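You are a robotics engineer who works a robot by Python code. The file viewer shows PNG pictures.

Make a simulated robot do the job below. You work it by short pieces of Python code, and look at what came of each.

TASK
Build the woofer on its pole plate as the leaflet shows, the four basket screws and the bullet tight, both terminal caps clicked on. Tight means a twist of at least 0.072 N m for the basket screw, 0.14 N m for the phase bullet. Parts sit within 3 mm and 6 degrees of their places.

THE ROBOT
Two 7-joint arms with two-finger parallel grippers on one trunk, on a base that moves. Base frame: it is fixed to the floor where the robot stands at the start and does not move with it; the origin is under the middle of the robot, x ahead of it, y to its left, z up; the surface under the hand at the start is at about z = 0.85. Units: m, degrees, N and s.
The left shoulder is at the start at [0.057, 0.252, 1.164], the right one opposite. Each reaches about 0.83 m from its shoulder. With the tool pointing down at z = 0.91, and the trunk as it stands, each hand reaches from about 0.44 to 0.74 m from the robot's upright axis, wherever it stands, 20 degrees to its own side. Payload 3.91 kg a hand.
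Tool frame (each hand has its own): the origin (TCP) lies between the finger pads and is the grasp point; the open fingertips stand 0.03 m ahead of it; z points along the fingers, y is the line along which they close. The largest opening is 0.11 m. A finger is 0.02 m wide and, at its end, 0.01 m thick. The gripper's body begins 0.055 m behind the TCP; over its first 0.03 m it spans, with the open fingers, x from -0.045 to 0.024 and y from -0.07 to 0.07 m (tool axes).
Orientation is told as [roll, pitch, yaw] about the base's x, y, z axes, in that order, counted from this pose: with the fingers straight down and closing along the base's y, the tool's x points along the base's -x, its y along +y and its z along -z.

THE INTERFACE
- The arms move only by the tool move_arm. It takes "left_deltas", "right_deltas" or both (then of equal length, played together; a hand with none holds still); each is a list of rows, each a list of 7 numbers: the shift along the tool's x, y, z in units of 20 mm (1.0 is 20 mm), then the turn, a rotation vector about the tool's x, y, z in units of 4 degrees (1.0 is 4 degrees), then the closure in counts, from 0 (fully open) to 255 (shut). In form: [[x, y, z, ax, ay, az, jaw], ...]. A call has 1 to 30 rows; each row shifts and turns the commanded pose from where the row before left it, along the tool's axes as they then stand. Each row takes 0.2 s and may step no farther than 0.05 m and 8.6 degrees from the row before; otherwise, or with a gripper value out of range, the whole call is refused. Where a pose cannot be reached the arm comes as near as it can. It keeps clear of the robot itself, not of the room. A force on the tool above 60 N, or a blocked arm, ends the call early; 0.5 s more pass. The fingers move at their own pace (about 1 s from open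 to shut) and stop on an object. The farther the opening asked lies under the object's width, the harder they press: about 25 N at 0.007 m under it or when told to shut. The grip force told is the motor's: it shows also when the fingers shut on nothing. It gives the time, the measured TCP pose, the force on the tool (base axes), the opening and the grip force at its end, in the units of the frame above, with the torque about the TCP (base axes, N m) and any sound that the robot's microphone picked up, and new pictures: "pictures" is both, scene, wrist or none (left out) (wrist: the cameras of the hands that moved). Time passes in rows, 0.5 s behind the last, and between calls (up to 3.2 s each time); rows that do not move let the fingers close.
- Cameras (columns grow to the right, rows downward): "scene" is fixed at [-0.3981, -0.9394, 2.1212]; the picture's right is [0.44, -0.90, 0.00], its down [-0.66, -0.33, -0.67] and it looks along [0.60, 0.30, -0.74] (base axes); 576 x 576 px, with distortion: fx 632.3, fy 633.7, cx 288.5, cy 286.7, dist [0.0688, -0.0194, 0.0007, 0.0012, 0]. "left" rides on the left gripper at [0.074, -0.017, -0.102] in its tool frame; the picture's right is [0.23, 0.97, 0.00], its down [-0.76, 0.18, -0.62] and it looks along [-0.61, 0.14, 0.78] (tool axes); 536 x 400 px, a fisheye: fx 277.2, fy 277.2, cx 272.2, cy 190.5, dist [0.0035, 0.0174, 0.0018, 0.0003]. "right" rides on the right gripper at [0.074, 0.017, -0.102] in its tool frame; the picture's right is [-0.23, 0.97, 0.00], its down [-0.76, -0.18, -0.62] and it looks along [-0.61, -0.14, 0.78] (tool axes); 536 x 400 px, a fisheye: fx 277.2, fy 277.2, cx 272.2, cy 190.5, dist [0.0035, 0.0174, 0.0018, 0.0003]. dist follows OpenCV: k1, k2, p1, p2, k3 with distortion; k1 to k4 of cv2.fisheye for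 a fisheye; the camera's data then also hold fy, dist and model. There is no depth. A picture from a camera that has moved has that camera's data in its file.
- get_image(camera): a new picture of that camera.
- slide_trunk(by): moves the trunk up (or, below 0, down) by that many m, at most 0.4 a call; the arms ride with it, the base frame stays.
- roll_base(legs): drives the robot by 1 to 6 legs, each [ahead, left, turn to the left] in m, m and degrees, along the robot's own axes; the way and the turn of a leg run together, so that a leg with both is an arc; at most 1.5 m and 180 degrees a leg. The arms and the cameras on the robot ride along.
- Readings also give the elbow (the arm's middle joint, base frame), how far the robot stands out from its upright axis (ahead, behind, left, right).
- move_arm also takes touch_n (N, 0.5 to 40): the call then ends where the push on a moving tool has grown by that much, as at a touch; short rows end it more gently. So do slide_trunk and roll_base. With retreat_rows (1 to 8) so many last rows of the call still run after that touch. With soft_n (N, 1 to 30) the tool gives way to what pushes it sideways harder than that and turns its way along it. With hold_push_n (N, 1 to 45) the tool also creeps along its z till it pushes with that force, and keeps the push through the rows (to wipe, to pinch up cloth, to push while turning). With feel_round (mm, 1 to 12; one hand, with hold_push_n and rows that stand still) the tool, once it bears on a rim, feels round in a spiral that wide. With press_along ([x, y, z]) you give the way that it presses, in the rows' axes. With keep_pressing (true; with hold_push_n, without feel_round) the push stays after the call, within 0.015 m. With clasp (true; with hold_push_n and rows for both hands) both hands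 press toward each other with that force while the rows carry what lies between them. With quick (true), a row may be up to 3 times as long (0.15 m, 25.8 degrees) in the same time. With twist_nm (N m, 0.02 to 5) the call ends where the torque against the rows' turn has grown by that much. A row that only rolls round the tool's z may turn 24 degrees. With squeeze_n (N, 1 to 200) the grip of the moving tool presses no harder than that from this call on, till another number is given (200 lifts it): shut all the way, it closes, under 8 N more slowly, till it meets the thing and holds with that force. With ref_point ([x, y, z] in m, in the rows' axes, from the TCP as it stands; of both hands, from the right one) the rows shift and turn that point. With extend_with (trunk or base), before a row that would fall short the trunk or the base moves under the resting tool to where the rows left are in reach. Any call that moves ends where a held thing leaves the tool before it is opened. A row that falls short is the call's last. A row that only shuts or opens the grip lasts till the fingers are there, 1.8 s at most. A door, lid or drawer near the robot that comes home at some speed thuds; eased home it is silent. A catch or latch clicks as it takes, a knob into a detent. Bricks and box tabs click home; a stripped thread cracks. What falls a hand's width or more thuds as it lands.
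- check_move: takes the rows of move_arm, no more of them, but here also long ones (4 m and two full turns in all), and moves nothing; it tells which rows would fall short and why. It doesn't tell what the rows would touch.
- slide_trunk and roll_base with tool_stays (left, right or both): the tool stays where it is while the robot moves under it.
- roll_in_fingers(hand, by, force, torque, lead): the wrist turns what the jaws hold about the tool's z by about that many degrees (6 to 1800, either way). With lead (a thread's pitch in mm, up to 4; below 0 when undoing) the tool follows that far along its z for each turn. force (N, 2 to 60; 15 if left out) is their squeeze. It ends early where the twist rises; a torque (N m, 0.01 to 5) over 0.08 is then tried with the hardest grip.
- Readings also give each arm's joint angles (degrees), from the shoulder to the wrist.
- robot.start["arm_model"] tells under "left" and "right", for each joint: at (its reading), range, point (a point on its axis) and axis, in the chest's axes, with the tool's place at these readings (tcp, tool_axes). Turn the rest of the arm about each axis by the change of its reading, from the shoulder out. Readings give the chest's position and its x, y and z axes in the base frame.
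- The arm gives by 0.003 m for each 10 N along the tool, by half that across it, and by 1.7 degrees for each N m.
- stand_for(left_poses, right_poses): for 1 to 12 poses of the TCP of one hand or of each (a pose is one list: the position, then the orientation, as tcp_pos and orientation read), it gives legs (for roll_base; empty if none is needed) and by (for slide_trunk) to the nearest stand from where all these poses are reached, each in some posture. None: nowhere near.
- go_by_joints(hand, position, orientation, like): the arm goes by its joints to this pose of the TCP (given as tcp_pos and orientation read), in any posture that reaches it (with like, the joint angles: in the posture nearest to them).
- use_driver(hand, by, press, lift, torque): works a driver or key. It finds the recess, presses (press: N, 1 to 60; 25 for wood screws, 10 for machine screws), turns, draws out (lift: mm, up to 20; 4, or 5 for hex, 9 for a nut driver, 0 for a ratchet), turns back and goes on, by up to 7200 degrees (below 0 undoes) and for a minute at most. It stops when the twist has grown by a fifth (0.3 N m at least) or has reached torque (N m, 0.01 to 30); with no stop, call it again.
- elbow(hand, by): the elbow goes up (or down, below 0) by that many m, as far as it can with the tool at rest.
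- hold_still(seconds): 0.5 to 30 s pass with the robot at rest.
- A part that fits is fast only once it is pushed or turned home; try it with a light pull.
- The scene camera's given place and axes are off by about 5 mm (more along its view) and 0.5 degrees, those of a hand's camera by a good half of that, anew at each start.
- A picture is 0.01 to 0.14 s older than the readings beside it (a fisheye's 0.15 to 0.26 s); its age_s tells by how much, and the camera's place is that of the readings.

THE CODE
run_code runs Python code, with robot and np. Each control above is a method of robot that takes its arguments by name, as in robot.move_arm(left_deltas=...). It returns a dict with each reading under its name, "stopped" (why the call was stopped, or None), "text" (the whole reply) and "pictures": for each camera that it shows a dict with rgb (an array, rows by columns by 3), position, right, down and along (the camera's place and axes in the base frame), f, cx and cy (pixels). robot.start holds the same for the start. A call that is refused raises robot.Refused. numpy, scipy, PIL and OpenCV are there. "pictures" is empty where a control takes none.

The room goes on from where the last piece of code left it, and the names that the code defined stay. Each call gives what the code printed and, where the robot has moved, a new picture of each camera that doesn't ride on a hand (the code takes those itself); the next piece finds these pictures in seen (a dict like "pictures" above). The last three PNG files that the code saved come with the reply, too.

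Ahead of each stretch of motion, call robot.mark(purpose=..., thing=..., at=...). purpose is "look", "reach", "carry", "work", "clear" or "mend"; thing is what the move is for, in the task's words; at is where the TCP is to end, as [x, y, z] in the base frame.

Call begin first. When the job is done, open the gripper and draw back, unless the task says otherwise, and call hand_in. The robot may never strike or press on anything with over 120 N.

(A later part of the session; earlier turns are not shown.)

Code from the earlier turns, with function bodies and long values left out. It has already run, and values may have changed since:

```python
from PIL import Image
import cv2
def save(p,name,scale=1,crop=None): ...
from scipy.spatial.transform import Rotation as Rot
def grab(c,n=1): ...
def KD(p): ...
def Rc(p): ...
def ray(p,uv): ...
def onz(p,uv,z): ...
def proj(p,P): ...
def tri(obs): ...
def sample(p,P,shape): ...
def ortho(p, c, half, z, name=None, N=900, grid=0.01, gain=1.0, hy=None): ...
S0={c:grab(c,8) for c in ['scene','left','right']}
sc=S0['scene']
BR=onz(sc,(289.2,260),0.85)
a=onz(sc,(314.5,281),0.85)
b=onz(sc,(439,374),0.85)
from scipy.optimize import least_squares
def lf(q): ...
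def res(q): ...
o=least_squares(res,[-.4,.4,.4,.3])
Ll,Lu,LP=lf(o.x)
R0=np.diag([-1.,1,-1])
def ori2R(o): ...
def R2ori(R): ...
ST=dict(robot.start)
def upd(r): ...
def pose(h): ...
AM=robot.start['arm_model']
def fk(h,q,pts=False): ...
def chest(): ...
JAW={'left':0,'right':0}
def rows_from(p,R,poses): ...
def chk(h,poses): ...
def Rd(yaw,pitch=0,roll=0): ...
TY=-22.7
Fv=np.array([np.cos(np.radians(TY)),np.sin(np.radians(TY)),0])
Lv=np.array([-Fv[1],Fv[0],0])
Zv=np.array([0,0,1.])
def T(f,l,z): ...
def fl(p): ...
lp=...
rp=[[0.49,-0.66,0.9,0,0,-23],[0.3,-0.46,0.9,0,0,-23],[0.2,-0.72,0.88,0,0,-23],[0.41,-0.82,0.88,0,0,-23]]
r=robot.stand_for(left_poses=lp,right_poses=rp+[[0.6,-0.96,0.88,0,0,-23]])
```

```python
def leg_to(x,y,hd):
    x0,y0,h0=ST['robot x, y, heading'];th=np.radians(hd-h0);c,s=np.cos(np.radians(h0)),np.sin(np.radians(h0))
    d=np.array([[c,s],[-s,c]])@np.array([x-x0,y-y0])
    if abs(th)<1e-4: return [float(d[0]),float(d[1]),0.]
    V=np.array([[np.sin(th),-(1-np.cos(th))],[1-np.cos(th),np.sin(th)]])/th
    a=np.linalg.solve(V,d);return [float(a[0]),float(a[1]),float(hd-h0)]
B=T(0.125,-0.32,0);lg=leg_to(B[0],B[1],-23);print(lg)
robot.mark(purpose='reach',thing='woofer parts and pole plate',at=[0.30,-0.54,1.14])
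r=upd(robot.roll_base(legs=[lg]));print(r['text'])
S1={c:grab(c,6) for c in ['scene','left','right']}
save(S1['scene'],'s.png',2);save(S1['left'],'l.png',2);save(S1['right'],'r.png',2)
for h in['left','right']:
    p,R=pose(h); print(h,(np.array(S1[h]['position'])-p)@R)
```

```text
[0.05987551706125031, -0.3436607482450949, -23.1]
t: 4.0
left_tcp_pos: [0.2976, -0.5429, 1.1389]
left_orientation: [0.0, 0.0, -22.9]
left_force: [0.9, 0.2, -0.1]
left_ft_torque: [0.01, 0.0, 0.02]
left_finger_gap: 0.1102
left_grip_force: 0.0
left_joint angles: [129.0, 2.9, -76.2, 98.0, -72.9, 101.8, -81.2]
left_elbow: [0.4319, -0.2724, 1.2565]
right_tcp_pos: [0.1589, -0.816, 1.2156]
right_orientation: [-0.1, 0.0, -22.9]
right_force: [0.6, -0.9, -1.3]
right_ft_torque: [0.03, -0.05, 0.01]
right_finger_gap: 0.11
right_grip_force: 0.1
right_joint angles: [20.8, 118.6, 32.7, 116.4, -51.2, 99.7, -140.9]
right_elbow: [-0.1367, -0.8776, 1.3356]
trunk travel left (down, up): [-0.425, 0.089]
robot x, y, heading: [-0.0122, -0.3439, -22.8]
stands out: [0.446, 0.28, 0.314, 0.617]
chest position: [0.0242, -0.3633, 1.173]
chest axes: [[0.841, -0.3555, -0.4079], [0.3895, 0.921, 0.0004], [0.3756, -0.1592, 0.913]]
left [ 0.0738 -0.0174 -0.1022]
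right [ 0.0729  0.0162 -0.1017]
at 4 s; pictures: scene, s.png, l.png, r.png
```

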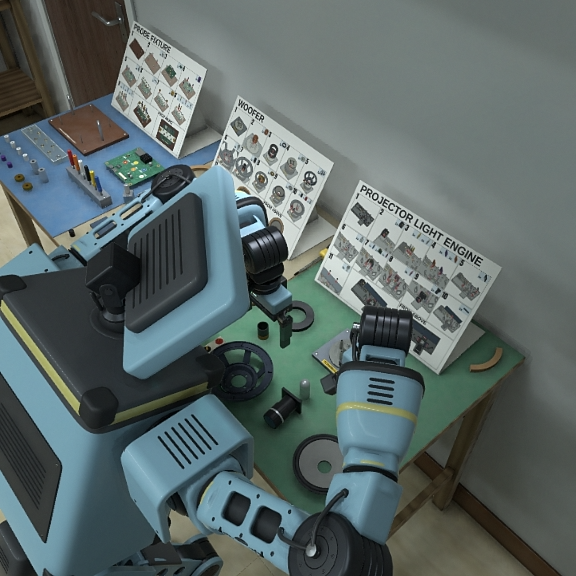

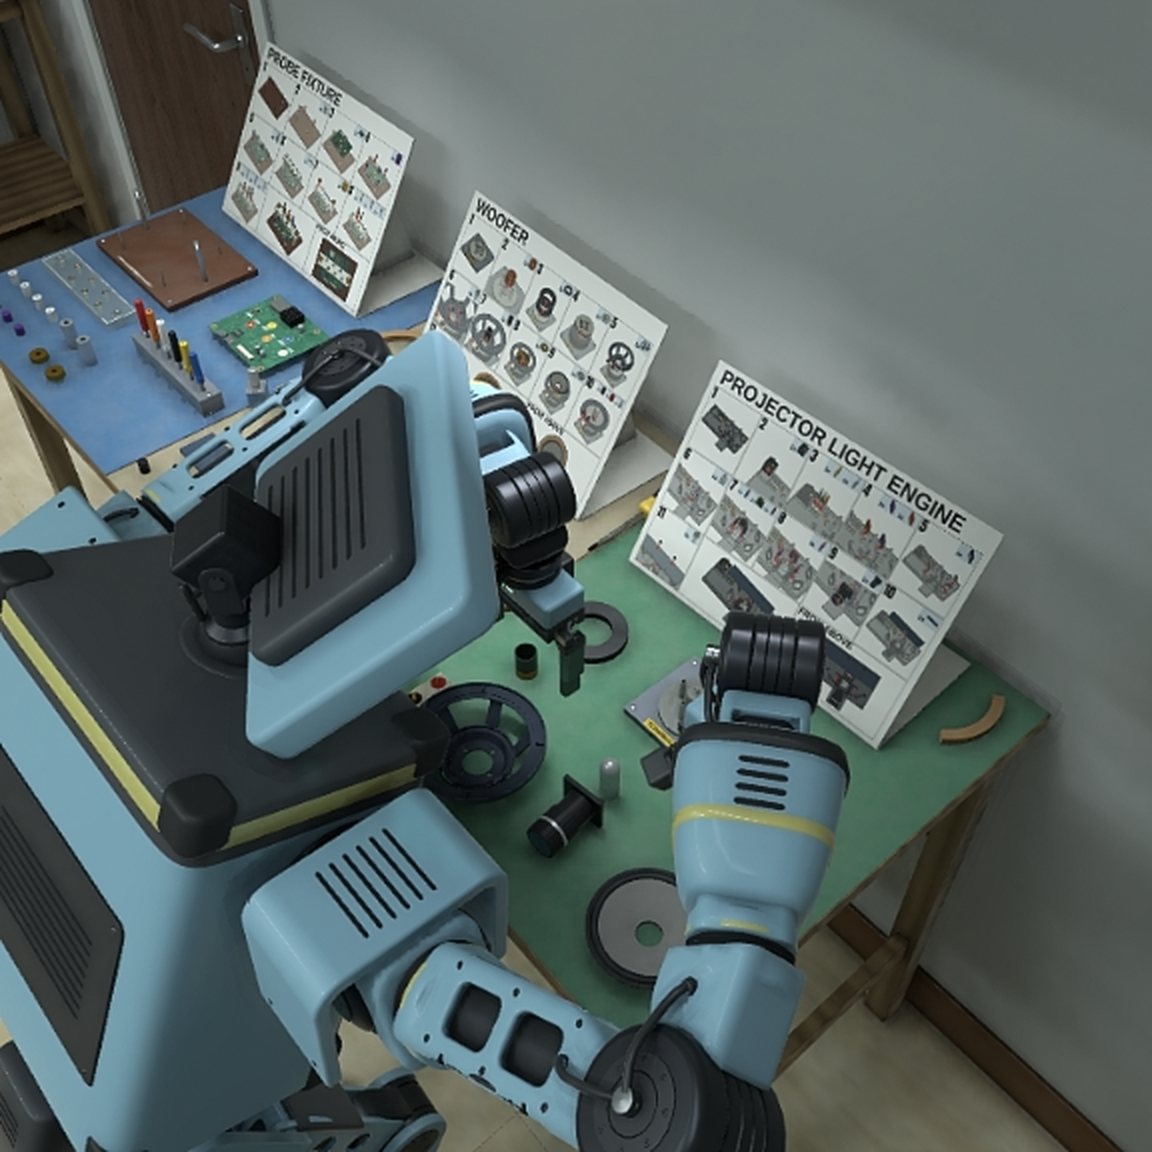

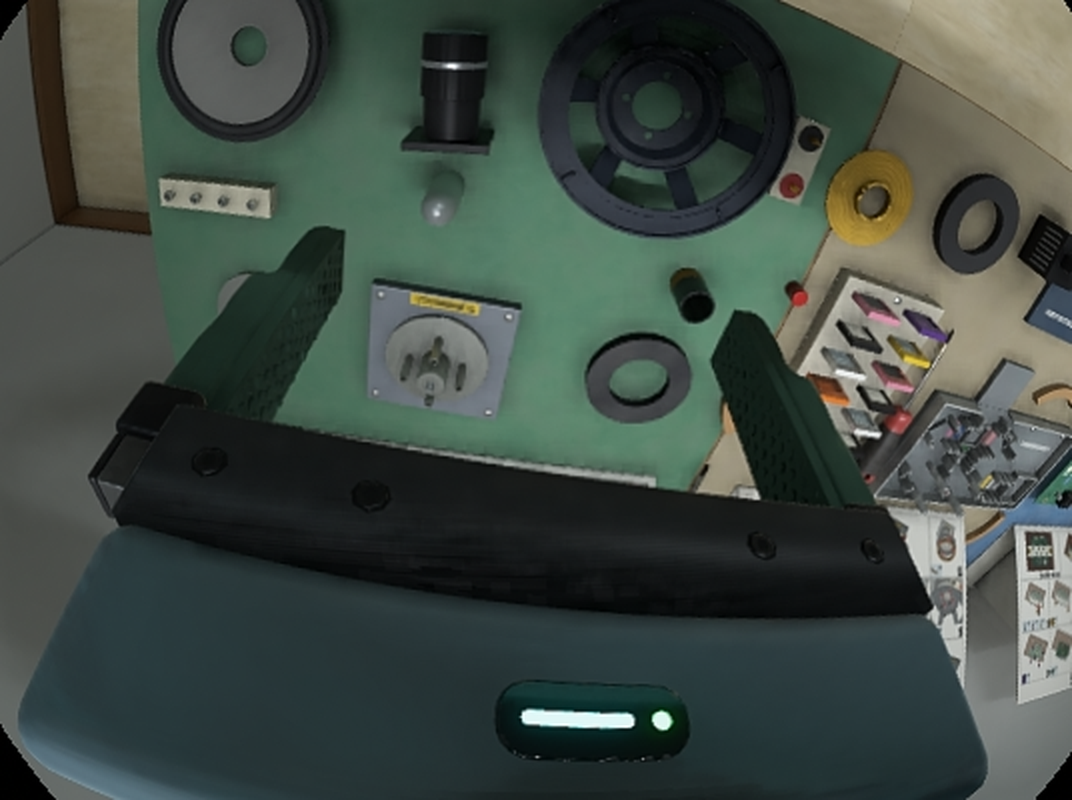

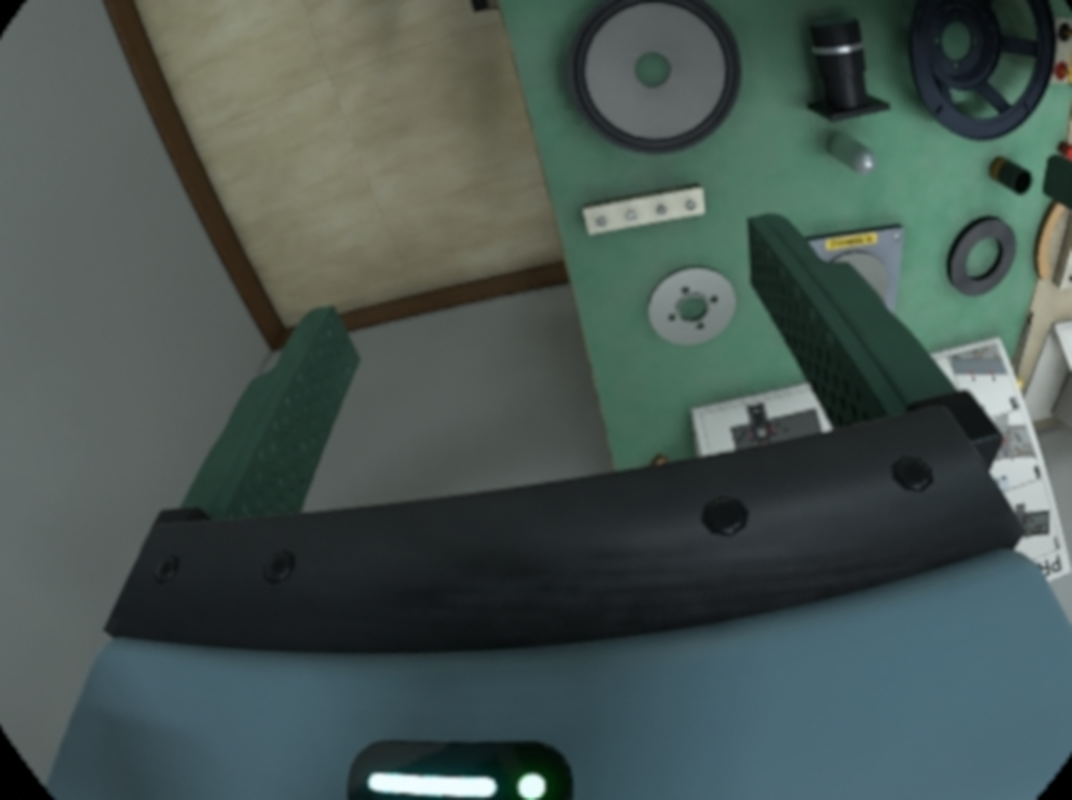

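```python
from scipy.spatial.transform import Slerp
import pickle
CAMT={'left':np.array([0.074,-0.017,-0.102]),'right':np.array([0.074,0.017,-0.102])}
CAMR={'left':np.array([[0.2293,-0.7598,-0.6083],[0.9734,0.1794,0.1427],[0.0007,-0.6249,0.7807]]),
      'right':np.array([[-0.2267,-0.7618,-0.6068],[0.974,-0.1782,-0.1401],[-0.0014,-0.6228,0.7824]])}
print([S0[h]['position'][2] for h in CAMT],[S1[h]['position'][2] for h in CAMT])
CMD={h:pose(h) for h in ['left','right']}
def plan(p,R,j0,wps,v=0.035,w=7.0,blend=0.04,n=None,jawspan=(0.0,0.8)):
    # wps: list of (pos,R[,jaw]); returns eased, corner-rounded list of (p,R,jaw)
    Ps=[np.array(p,float)]+[np.array(x[0],float) for x in wps];Rs=[R]+[x[1] for x in wps]
    Js=[j0]
    for x in wps: Js.append(x[2] if len(x)>2 and x[2] is not None else Js[-1])
    c=[0]
    for i in range(len(wps)):
        d=np.linalg.norm(Ps[i+1]-Ps[i])/v;a=np.degrees(Rot.from_matrix(Rs[i].T@Rs[i+1]).magnitude())/w
        c.append(c[-1]+max(d,a,1e-3))
    c=np.array(c);tot=c[-1];Ps=np.array(Ps)
    sl=Slerp(c,Rot.from_matrix(np.array(Rs)))
    if n is None: n=max(1,int(np.ceil(tot+min(tot,1.5))))
    # trapezoid timing
    k=np.arange(n)+.5;sp=np.minimum(1,np.minimum(k,n-k)/1.6);s=np.cumsum(sp)/sp.sum()*tot
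    s=np.minimum(s,tot)
    def P(u): return np.array([np.interp(u,c,Ps[:,i]) for i in range(3)])
    out=[]
    for u in s:
        q=P(u)
        for i in range(1,len(c)-1):
            b=min(blend/v,(c[i]-c[i-1])/2,(c[i+1]-c[i])/2)
            if abs(u-c[i])<b:
                t=(u-c[i]+b)/(2*b);q=(1-t)**2*P(c[i]-b)+2*t*(1-t)*Ps[i]+t*t*P(c[i]+b)
        out.append((q,sl(u).as_matrix(),float(np.interp(u,c,Js))))
    return out
def short(r,h):
    s='t=%.1f %s pos=%s ori=%s F=%s T=%s gap=%.4f grip=%.1f q=%s'%(r['t'],h,r[h+'_tcp_pos'],r[h+'_orientation'],r[h+'_force'],r[h+'_ft_torque'],r[h+'_finger_gap'],r[h+'_grip_force'],r[h+'_joint angles'])
    known=('t:','left_','right_','trunk travel','robot x','stands out','chest ')
    ex=[l for l in r['text'].split('\n') if not l.startswith(known)]
    ex+=[l for l in r['text'].split('\n') if 'mean' in l and l.startswith(h)]
    print(s,'| STOP:' if r['stopped'] else '',r['stopped'] or '',ex if ex else '')
def check(h,wps,**k):
    p,R=CMD[h];ps=plan(p,R,JAW[h],wps,**k);rows=rows_from(p,R,ps)
    if len(rows)>30: 
        ps=ps[1::2]+[ps[-1]];rows=rows_from(p,R,ps)
    t=robot.check_move(**{h+'_deltas':rows})['text'];print(h,len(rows),t);return t
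def go(h,wps,v=0.035,w=7.0,blend=0.04,n=None,still=0,nocheck=False,**kw):
    p,R=CMD[h];ps=plan(p,R,JAW[h],wps,v=v,w=w,blend=blend,n=n)
    ps+= [ps[-1]]*still
    rows=rows_from(p,R,ps)
    assert len(rows)<=30,len(rows)
    if not nocheck:
        t=robot.check_move(**{h+'_deltas':rows})['text']
        if 'every row is in reach' not in t: raise Exception(t)
    r=upd(robot.move_arm(**{h+'_deltas':rows},**kw));JAW[h]=ps[-1][2]
    CMD[h]=(ps[-1][0],ps[-1][1])
    short(r,h);m,MR=pose(h)
    print('   err mm',np.round((m-ps[-1][0])*1000,1),'deg',np.round(np.degrees(Rot.from_matrix(MR@ps[-1][1].T).as_rotvec()),2))
    if r['stopped'] or any(k in kw for k in('hold_push_n','soft_n')): CMD[h]=pose(h)
    return r
Lf=np.cross(Ll,Zv);Ln=np.cross(Lu,Ll); print(Lf,Ln)
def leafpose(l,u,d,h='left',el=30):
    tgt=BR+Ll*l+Lu*u;e=np.radians(el);v=Lf*np.cos(e)-Zv*np.sin(e);cam=tgt-v*d
    e2=np.radians(el-15.5);al=Lf*np.cos(e2)-Zv*np.sin(e2);C=np.array([Ll,np.cross(al,Ll),al]).T
    R=Rot.from_matrix(C@CAMR[h].T).as_matrix();return cam-R@CAMT[h],R
def rectleaf(p,name,l0=0,l1=0.42,u0=0,u1=0.3,N=1500,gain=1.0):
    s=max(l1-l0,u1-u0)/N;ls=np.arange(l1,l0,-s);us=np.arange(u1,u0,-s);U,L=np.meshgrid(us,ls,indexing='ij')
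    P=BR+L.ravel()[:,None]*Ll+U.ravel()[:,None]*Lu
    im=sample(p,P,U.shape)
    if gain!=1: im=np.clip(im*gain,0,255).astype(np.uint8)
    Image.fromarray(im).save(name)
A=leafpose(0.11,0.185,0.21);Bp=leafpose(0.30,0.185,0.21)
print(A[0],R2ori(A[1]),fl(A[0]))
check('left',[A,Bp])
```

```text
[np.float64(1.2404), np.float64(1.3179)] [np.float64(1.2411), np.float64(1.3173)]
[ 0.9139 -0.406   0.    ] [-0.7913  0.3516  0.5002]
[ 0.799  -0.2982  1.0791] [  9.7797 -35.6832 -40.3492] [0.8522 0.0332]
left 23 left hand would fall short: row 18, 19, 20, 21, 22, 23 (row 18: joint 7 at its end (1 is at the shoulder); short by 0.008 m and 0.0 degrees; another posture of the arm reaches the last pose; with extend_with the robot looks for a place from which the rows are in reach)
at 4 s; pictures: scene
```

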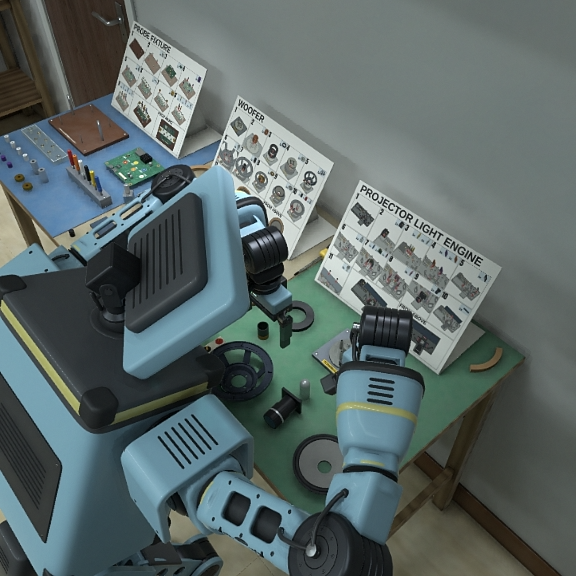

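```python
def ik(h,q,p,R,it=30,cpR=None):
    cp,cR=cpR or chest();pt=cR.T@(np.array(p)-cp);Rt=cR.T@R;q=np.array(q,float)
    for i in range(it):
        tp,TR,P,A=fk(h,q,True)
        e=np.r_[pt-tp,Rot.from_matrix(Rt@TR.T).as_rotvec()*0.3]
        if np.linalg.norm(e)<2e-4:break
        J=np.r_[np.cross(A,tp-P).T,A.T*0.3]
        dq=J.T@np.linalg.solve(J@J.T+1e-4*np.eye(6),e);m=np.abs(dq).max()
        q+=np.degrees(dq*min(1,0.2/m))
    return q,np.linalg.norm(e)
def sim(h,wps,q=None,start=None):
    q=np.array(q if q is not None else ST[h+'_joint angles'],float);p,R=start or CMD[h]
    for w in wps:
        for a,b,_ in plan(p,R,0,[w]): q,e=ik(h,q,a,b)
        p,R=w[:2];print('  ',np.round(q),round(e,4))
    return q
def rolled(l,u,d,roll,el=30):
    p,R=leafpose(l,u,d,el=el);tgt=BR+Ll*l+Lu*u;cam=p+R@CAMT['left'];ax=(tgt-cam)/np.linalg.norm(tgt-cam)
    Q=Rot.from_rotvec(ax*np.radians(roll)).as_matrix();R=Q@R;return cam-R@CAMT['left'],R
def yawed(l,u,d,yaw,el=30):
    p,R=leafpose(l,u,d,el=el);tgt=BR+Ll*l+Lu*u;Q=Rot.from_euler('z',yaw,degrees=True).as_matrix();return tgt+Q@(p-tgt),Q@R
sim('left',[A,Bp])
A=yawed(0.11,0.185,0.21,10);Bp=yawed(0.30,0.185,0.21,22)
sim('left',[A,Bp,(np.array([0.46,0.055,0.95]),Rd(20))])
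check('left',[A,Bp])
```

```text
[ 116.   42.  -81.   65. -107.   66. -169.] 0.0
   [ 118.   39.  -75.   23.  -93.   64. -212.] 0.0002
   [ 118.   40.  -85.   67. -112.   68. -155.] 0.0
   [ 118.   42.  -83.   40. -108.   64. -172.] 0.0
   [ 110.  110.  -91.  119.  -91.   84. -128.] 0.0001
left 23 every row is in reach
at 4 s; pictures: scene
```

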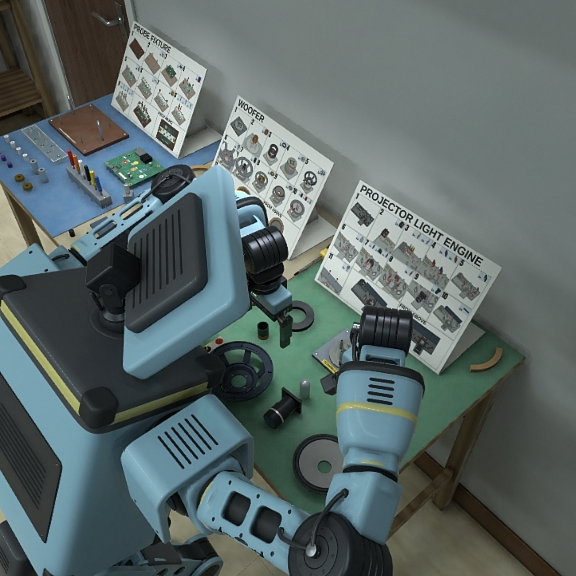

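```python
robot.mark(purpose='look',thing='woofer leaflet',at=A[0].tolist())
r=go('left',[A],v=0.042)
LA=grab('left',10);save(LA,'l.png',2)
rectleaf(LA,'a.png',0,0.26,0.08,0.29,N=1500)
```

```text
t=7.4 left pos=[0.7972, -0.3081, 1.0785] ori=[9.9, -35.9, -30.4] F=[-1.4, -0.6, -0.2] T=[-0.01, 0.0, -0.01] gap=0.1102 grip=0.1 q=[121.3, 40.0, -89.4, 66.6, -109.7, 66.9, -154.2]   ["left joints allow a turn about the tool's z of: [20.0, -350.0]"]
   err mm [ 1.5  0.  -0.6] deg [-0.03 -0.24  0.02]
at 7 s; pictures: scene, l.png, a.png
```

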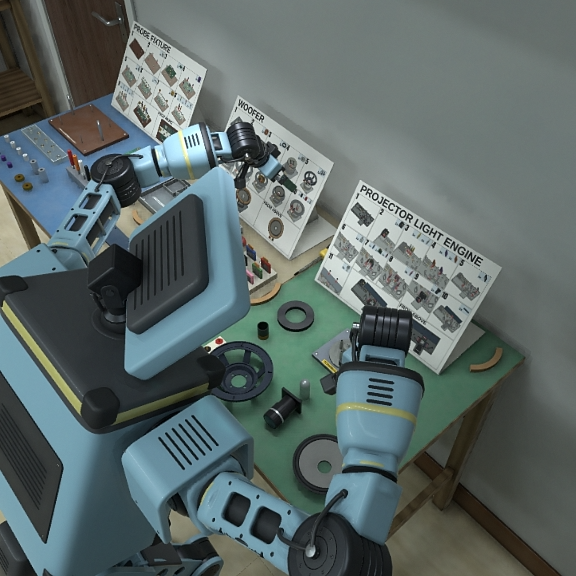

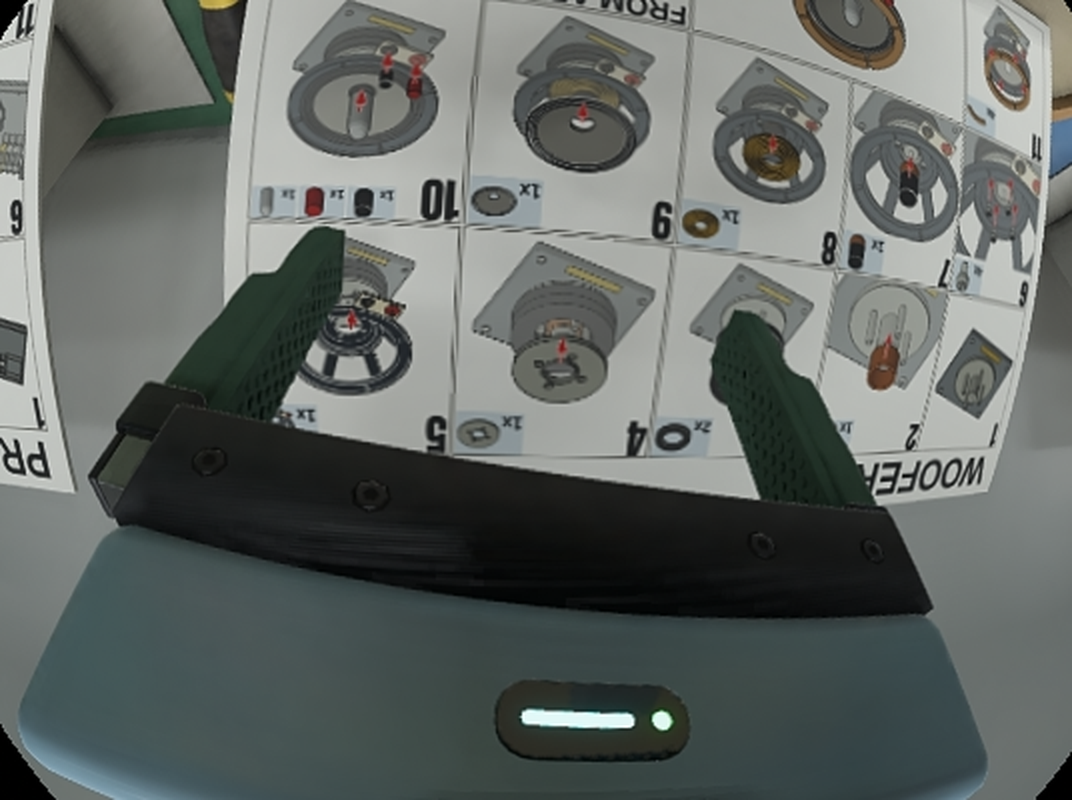

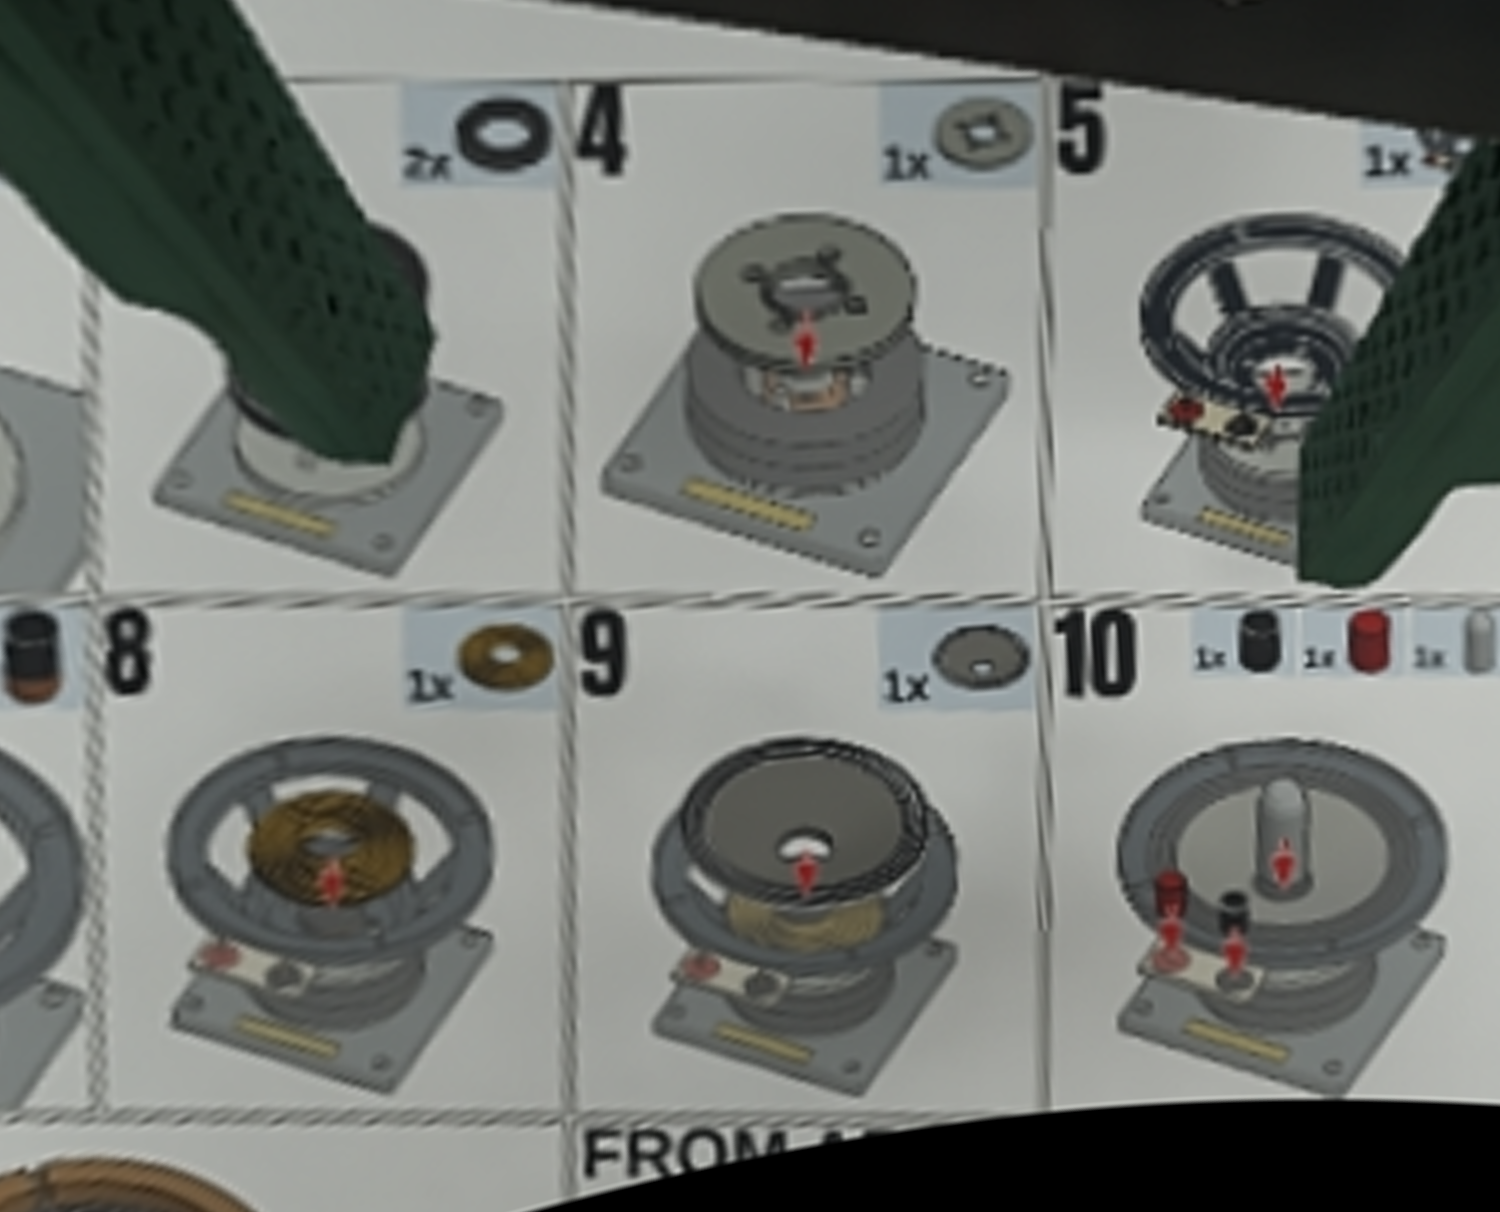

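```python
rectleaf(LA,'a.png',0.22,0.42,0.0,0.29,N=1200)
Bp=yawed(0.285,0.105,0.235,20,el=40)
print(Bp[0],fl(Bp[0]))
robot.mark(purpose='look',thing='woofer leaflet',at=Bp[0].tolist())
r=go('left',[Bp])
LB=grab('left',10);save(LB,'l.png',2)
rectleaf(LB,'b.png',0.0,0.42,0.0,0.22,N=1800)
```

```text
[ 0.8223 -0.1418  1.0352] [0.8133 0.1865]
t=9.1 left pos=[0.8225, -0.1423, 1.0346] ori=[6.3, -26.1, -18.6] F=[0.3, 0.2, -0.1] T=[-0.04, -0.01, -0.01] gap=0.1102 grip=0.1 q=[117.1, 48.6, -88.3, 53.2, -101.7, 70.1, -168.1]   ["left joints allow a turn about the tool's z of: [0.0, -340.0]"]
   err mm [ 0.2 -0.5 -0.6] deg [-0.32  0.05 -0.02]
at 9 s; pictures: scene, a.png, l.png, b.png
```

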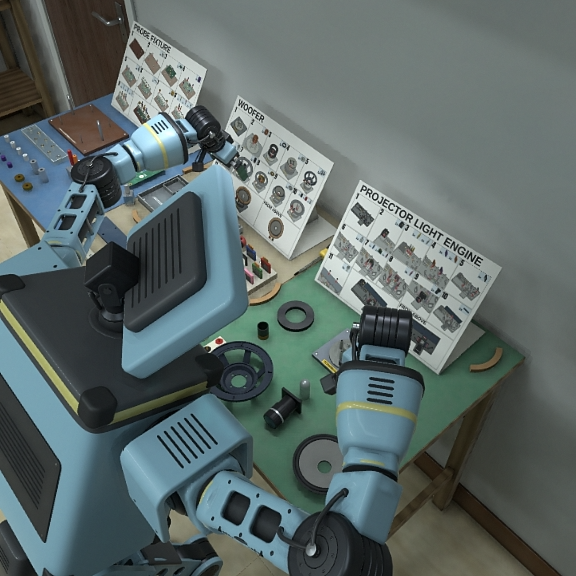

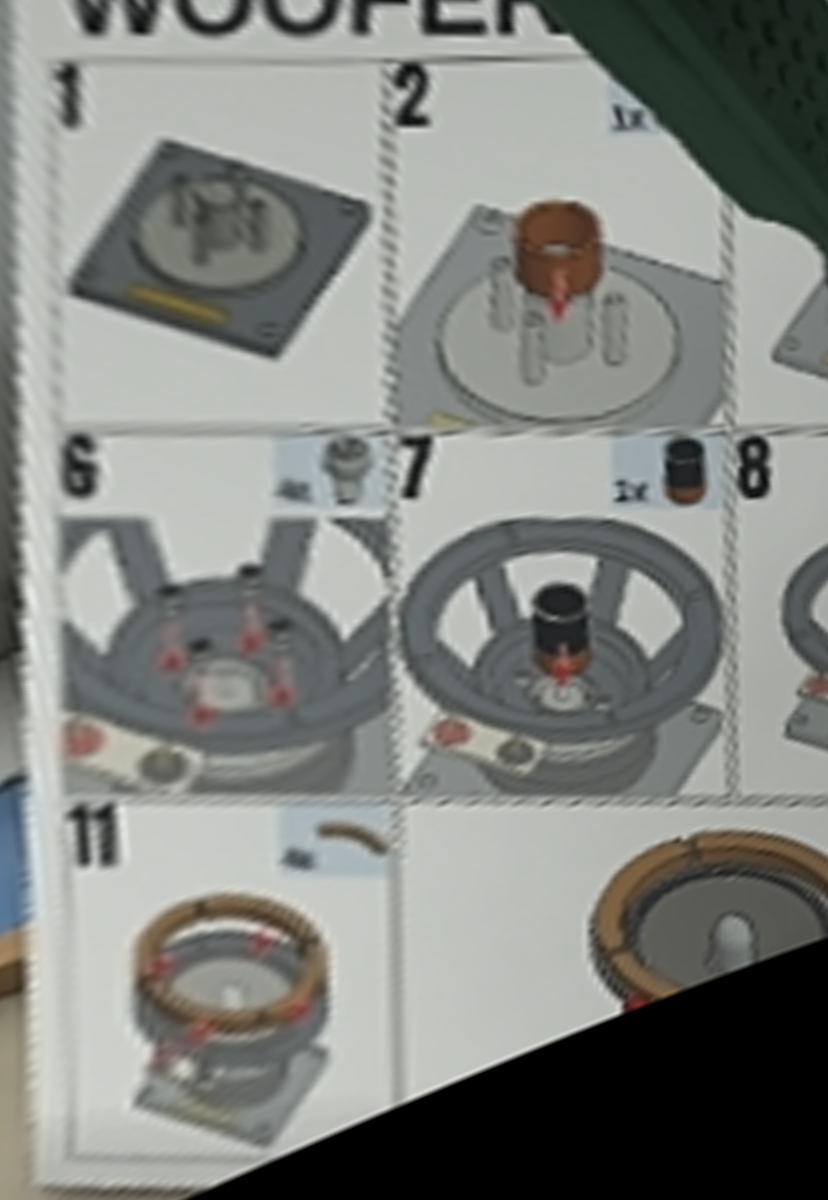

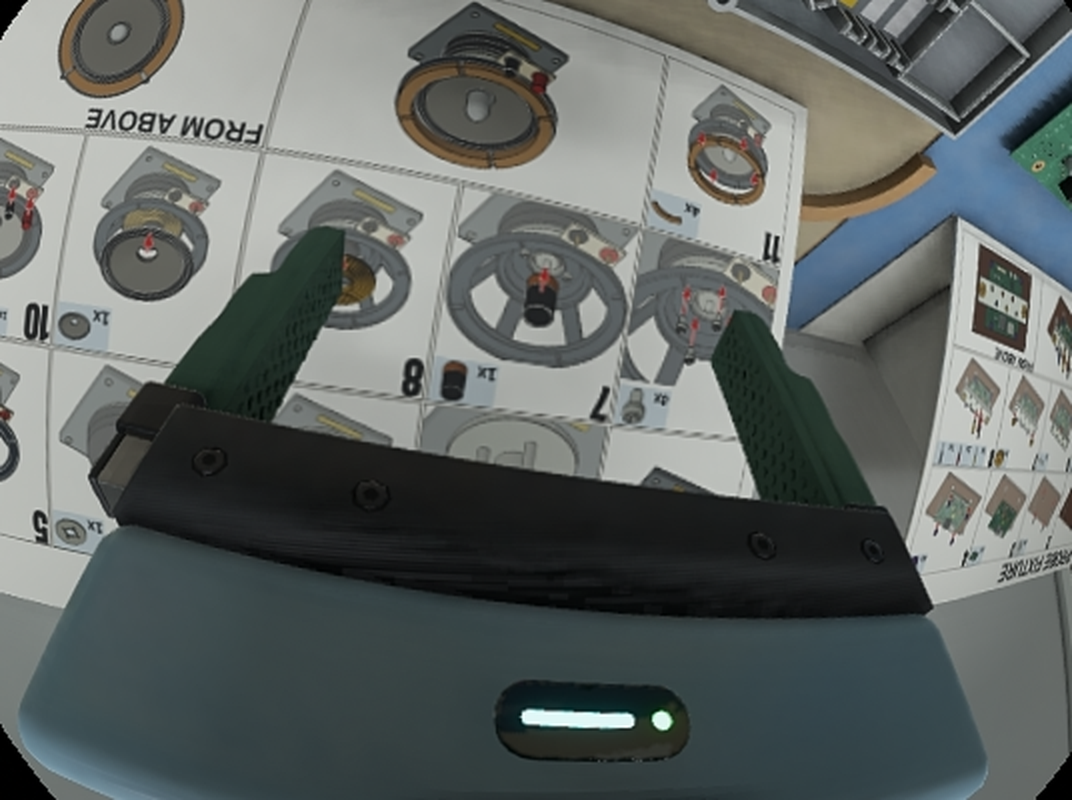

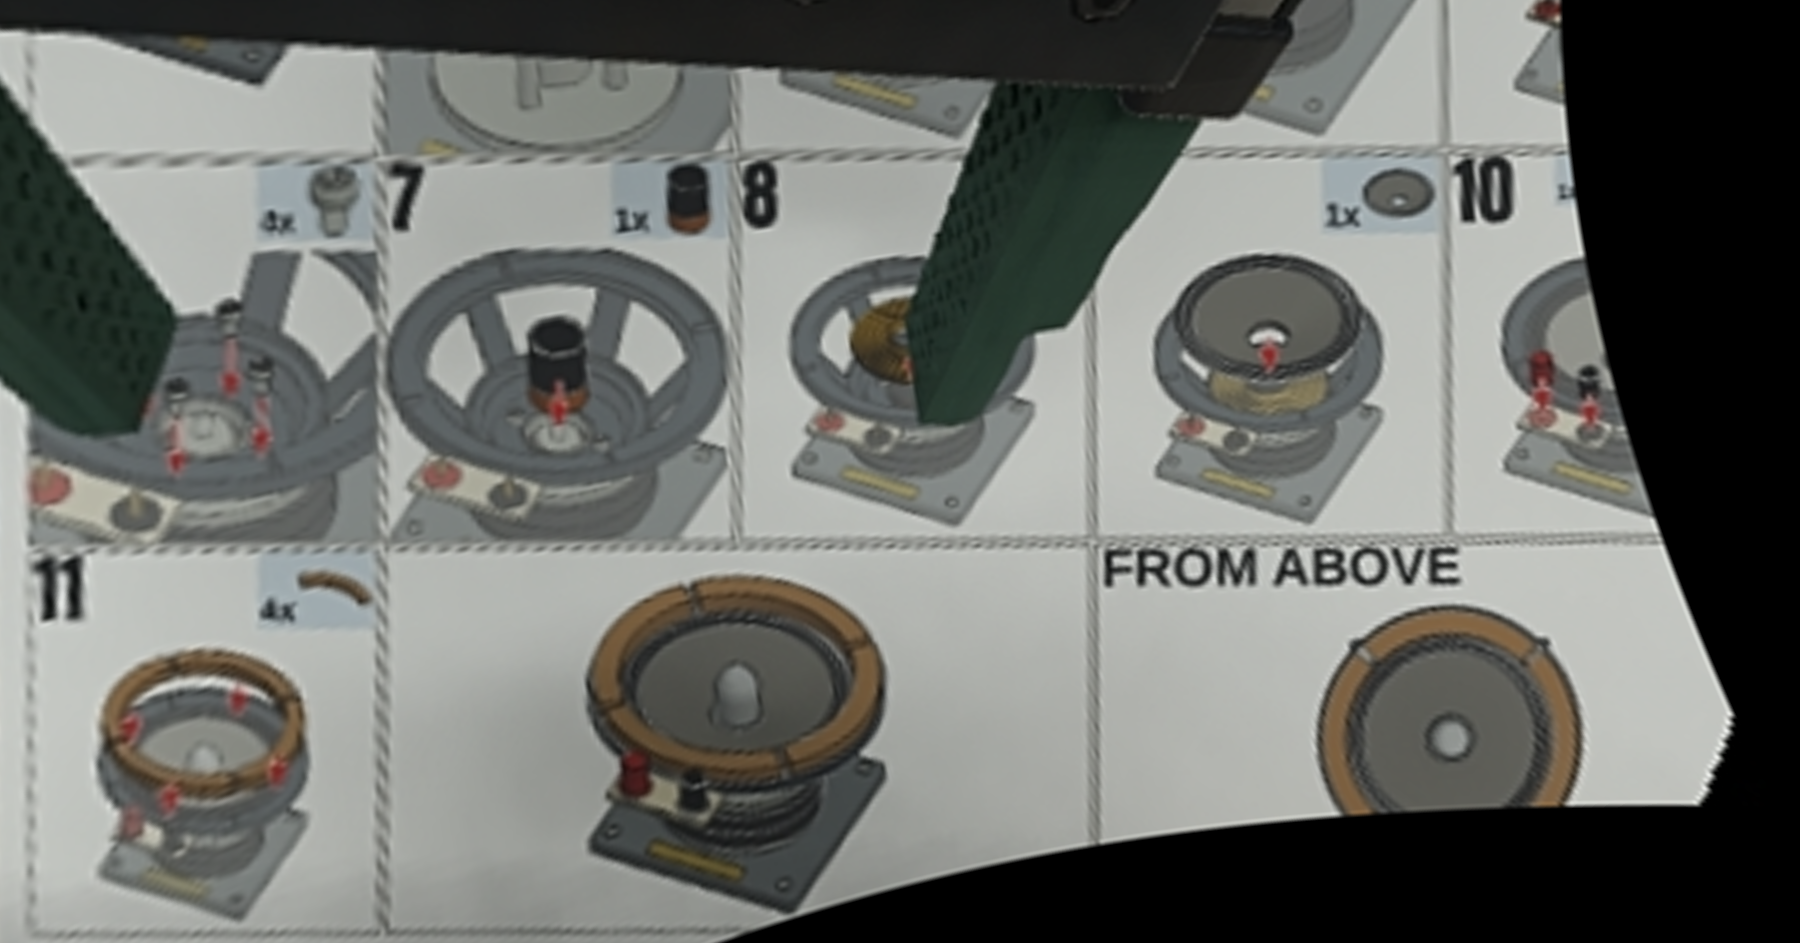

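```python
def toolcam(h,p):
    q=dict(p);q['position']=CAMT[h];q['right'],q['down'],q['along']=CAMR[h].T;return q
def zoom(p,box,s,pts=None,lines=None,gamma=1.0,name=None):
    x0,y0,x1,y1=box
    im=np.array(Image.fromarray(p['rgb']).crop(box).resize(((x1-x0)*s,(y1-y0)*s),Image.BICUBIC))
    if gamma!=1: im=np.clip(255*(im/255.)**(1/gamma),0,255).astype(np.uint8)
    im=np.ascontiguousarray(im)
    f=lambda uv:(int(round((uv[0]-x0+.5)*s-.5)),int(round((uv[1]-y0+.5)*s-.5)))
    if pts is not None:
        for uv in pts: cv2.circle(im,f(uv),2,(255,0,0),-1)
    for L in lines or []:
        for a,b in zip(L[:-1],L[1:]): cv2.line(im,f(a),f(b),(255,0,255),1)
    st=10 if x1-x0<160 else 20
    for x in range(int(np.ceil(x0/st))*st,x1,st):
        u=f((x,y0))[0];cv2.line(im,(u,0),(u,8),(255,255,0),1);cv2.putText(im,str(x),(u-10,20),0,.38,(255,255,0),1)
    for y in range(int(np.ceil(y0/st))*st,y1,st):
        v=f((x0,y))[1];cv2.line(im,(0,v),(8,v),(255,255,0),1);cv2.putText(im,str(y),(10,v+4),0,.38,(255,255,0),1)
    if name: Image.fromarray(im).save(name)
    return im
def fingerlines(q,gap):
    L=[]
    for s in(-1,1):
        y=s*gap/2
        L.append(proj(q,[[.01,y,.03],[-.01,y,.03],[-.01,y+s*.01,.03],[.01,y+s*.01,.03],[.01,y,.03]]))
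        for x in(.01,-.01): L.append(proj(q,[[x,y,z] for z in np.linspace(.03,-.04,8)]))
    return L
q=toolcam('left',LA);L=fingerlines(q,.11)
a=zoom(q,(90,100,200,220),7,lines=L,gamma=1.7);b=zoom(q,(335,140,445,260),7,lines=L,gamma=1.7)
Image.fromarray(np.hstack([a,b])).save('a.png')
q=toolcam('right',S1['right']);L=fingerlines(q,.11)
a=zoom(q,(90,140,200,260),7,lines=L,gamma=1.7);b=zoom(q,(355,95,465,215),7,lines=L,gamma=1.7)
Image.fromarray(np.hstack([a,b])).save('b.png')
rectleaf(LB,'c.png',0.325,0.36,0.155,0.19,N=500)
for P in (LB,):
    p,R=pose('left');print((np.array(P['position'])-p)@R, np.degrees(Rot.from_matrix(R.T@Rc(P)@CAMR['left'].T).as_rotvec()))
```

```text
[ 0.0729 -0.0146 -0.1043] [-0.1258  0.2422  0.1463]
at 9 s; pictures: a.png, b.png, c.png
```

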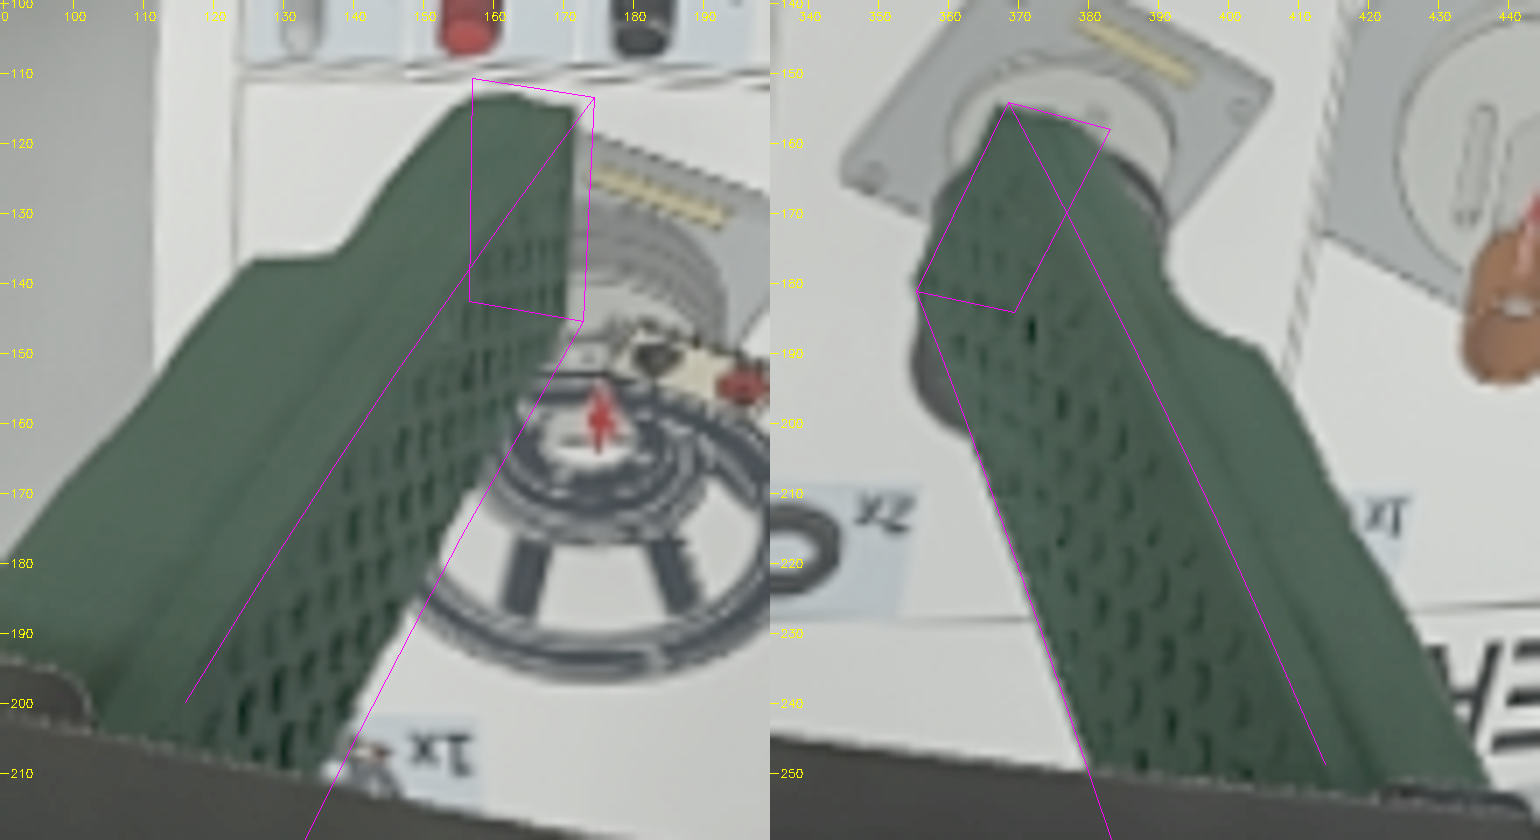

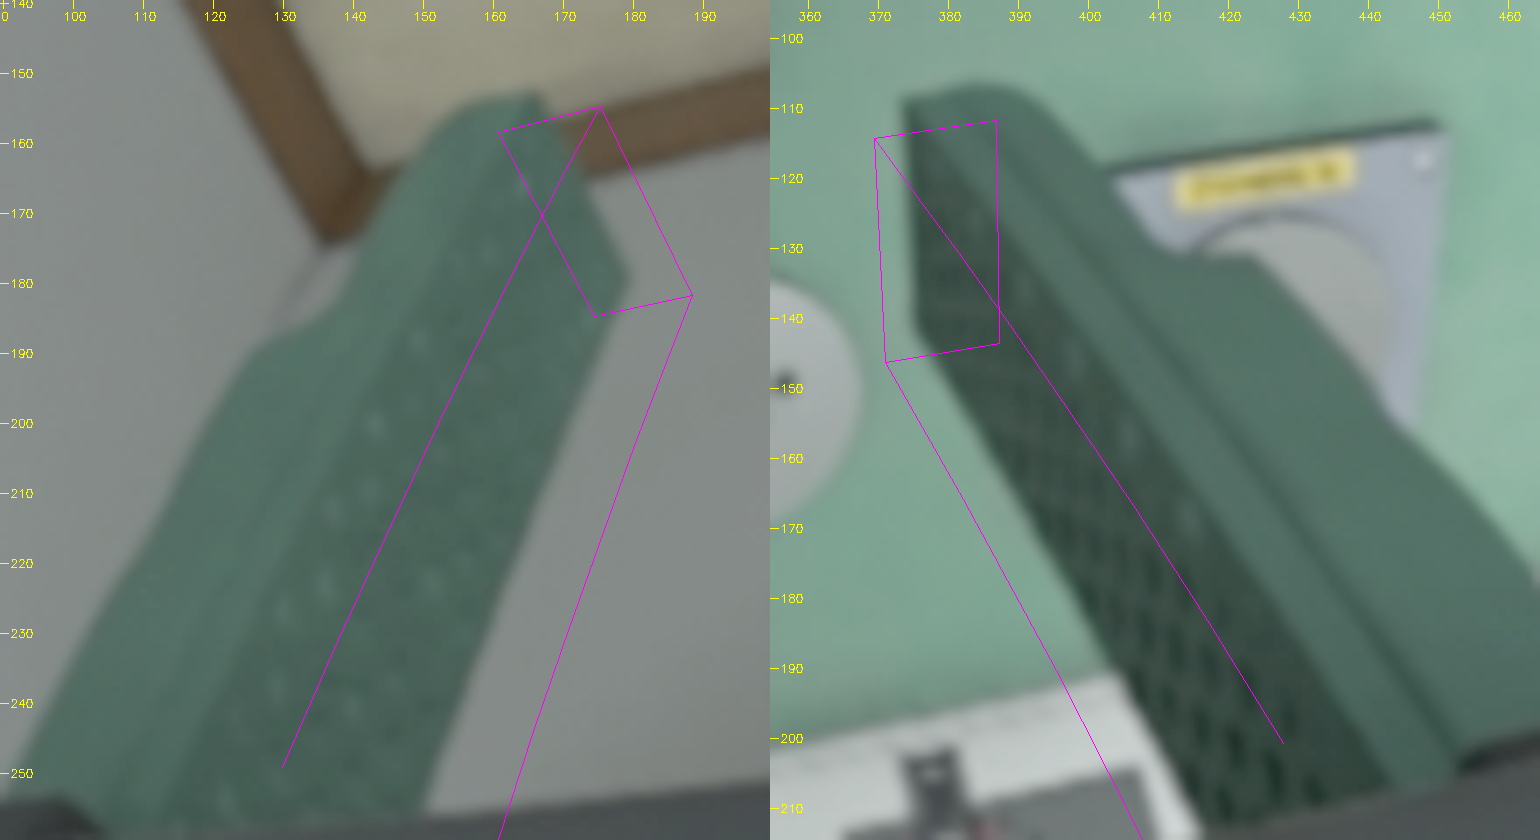

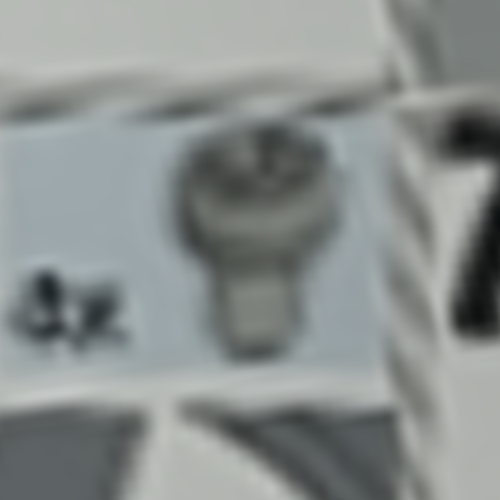

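```python
a=zoom(S1['left'],(175,130,270,215),9,gamma=1.2);b=zoom(S0['scene'],(305,320,390,405),9,gamma=1.2)
Image.fromarray(np.hstack([a,b])).save('a.png')
zoom(S1['left'],(260,0,430,130),8,gamma=1.9,name='b.png')
a=zoom(S1['left'],(70,70,150,120),9,gamma=1.0);b=zoom(S0['scene'],(335,415,415,465),9)
c=zoom(S1['right'],(280,80,360,130),9);d=zoom(S0['scene'],(60,225,140,275),9)
Image.fromarray(np.vstack([np.hstack([a,b]),np.hstack([c,d])])).save('c.png')
```

```text
at 9 s; pictures: a.png, b.png, c.png
```

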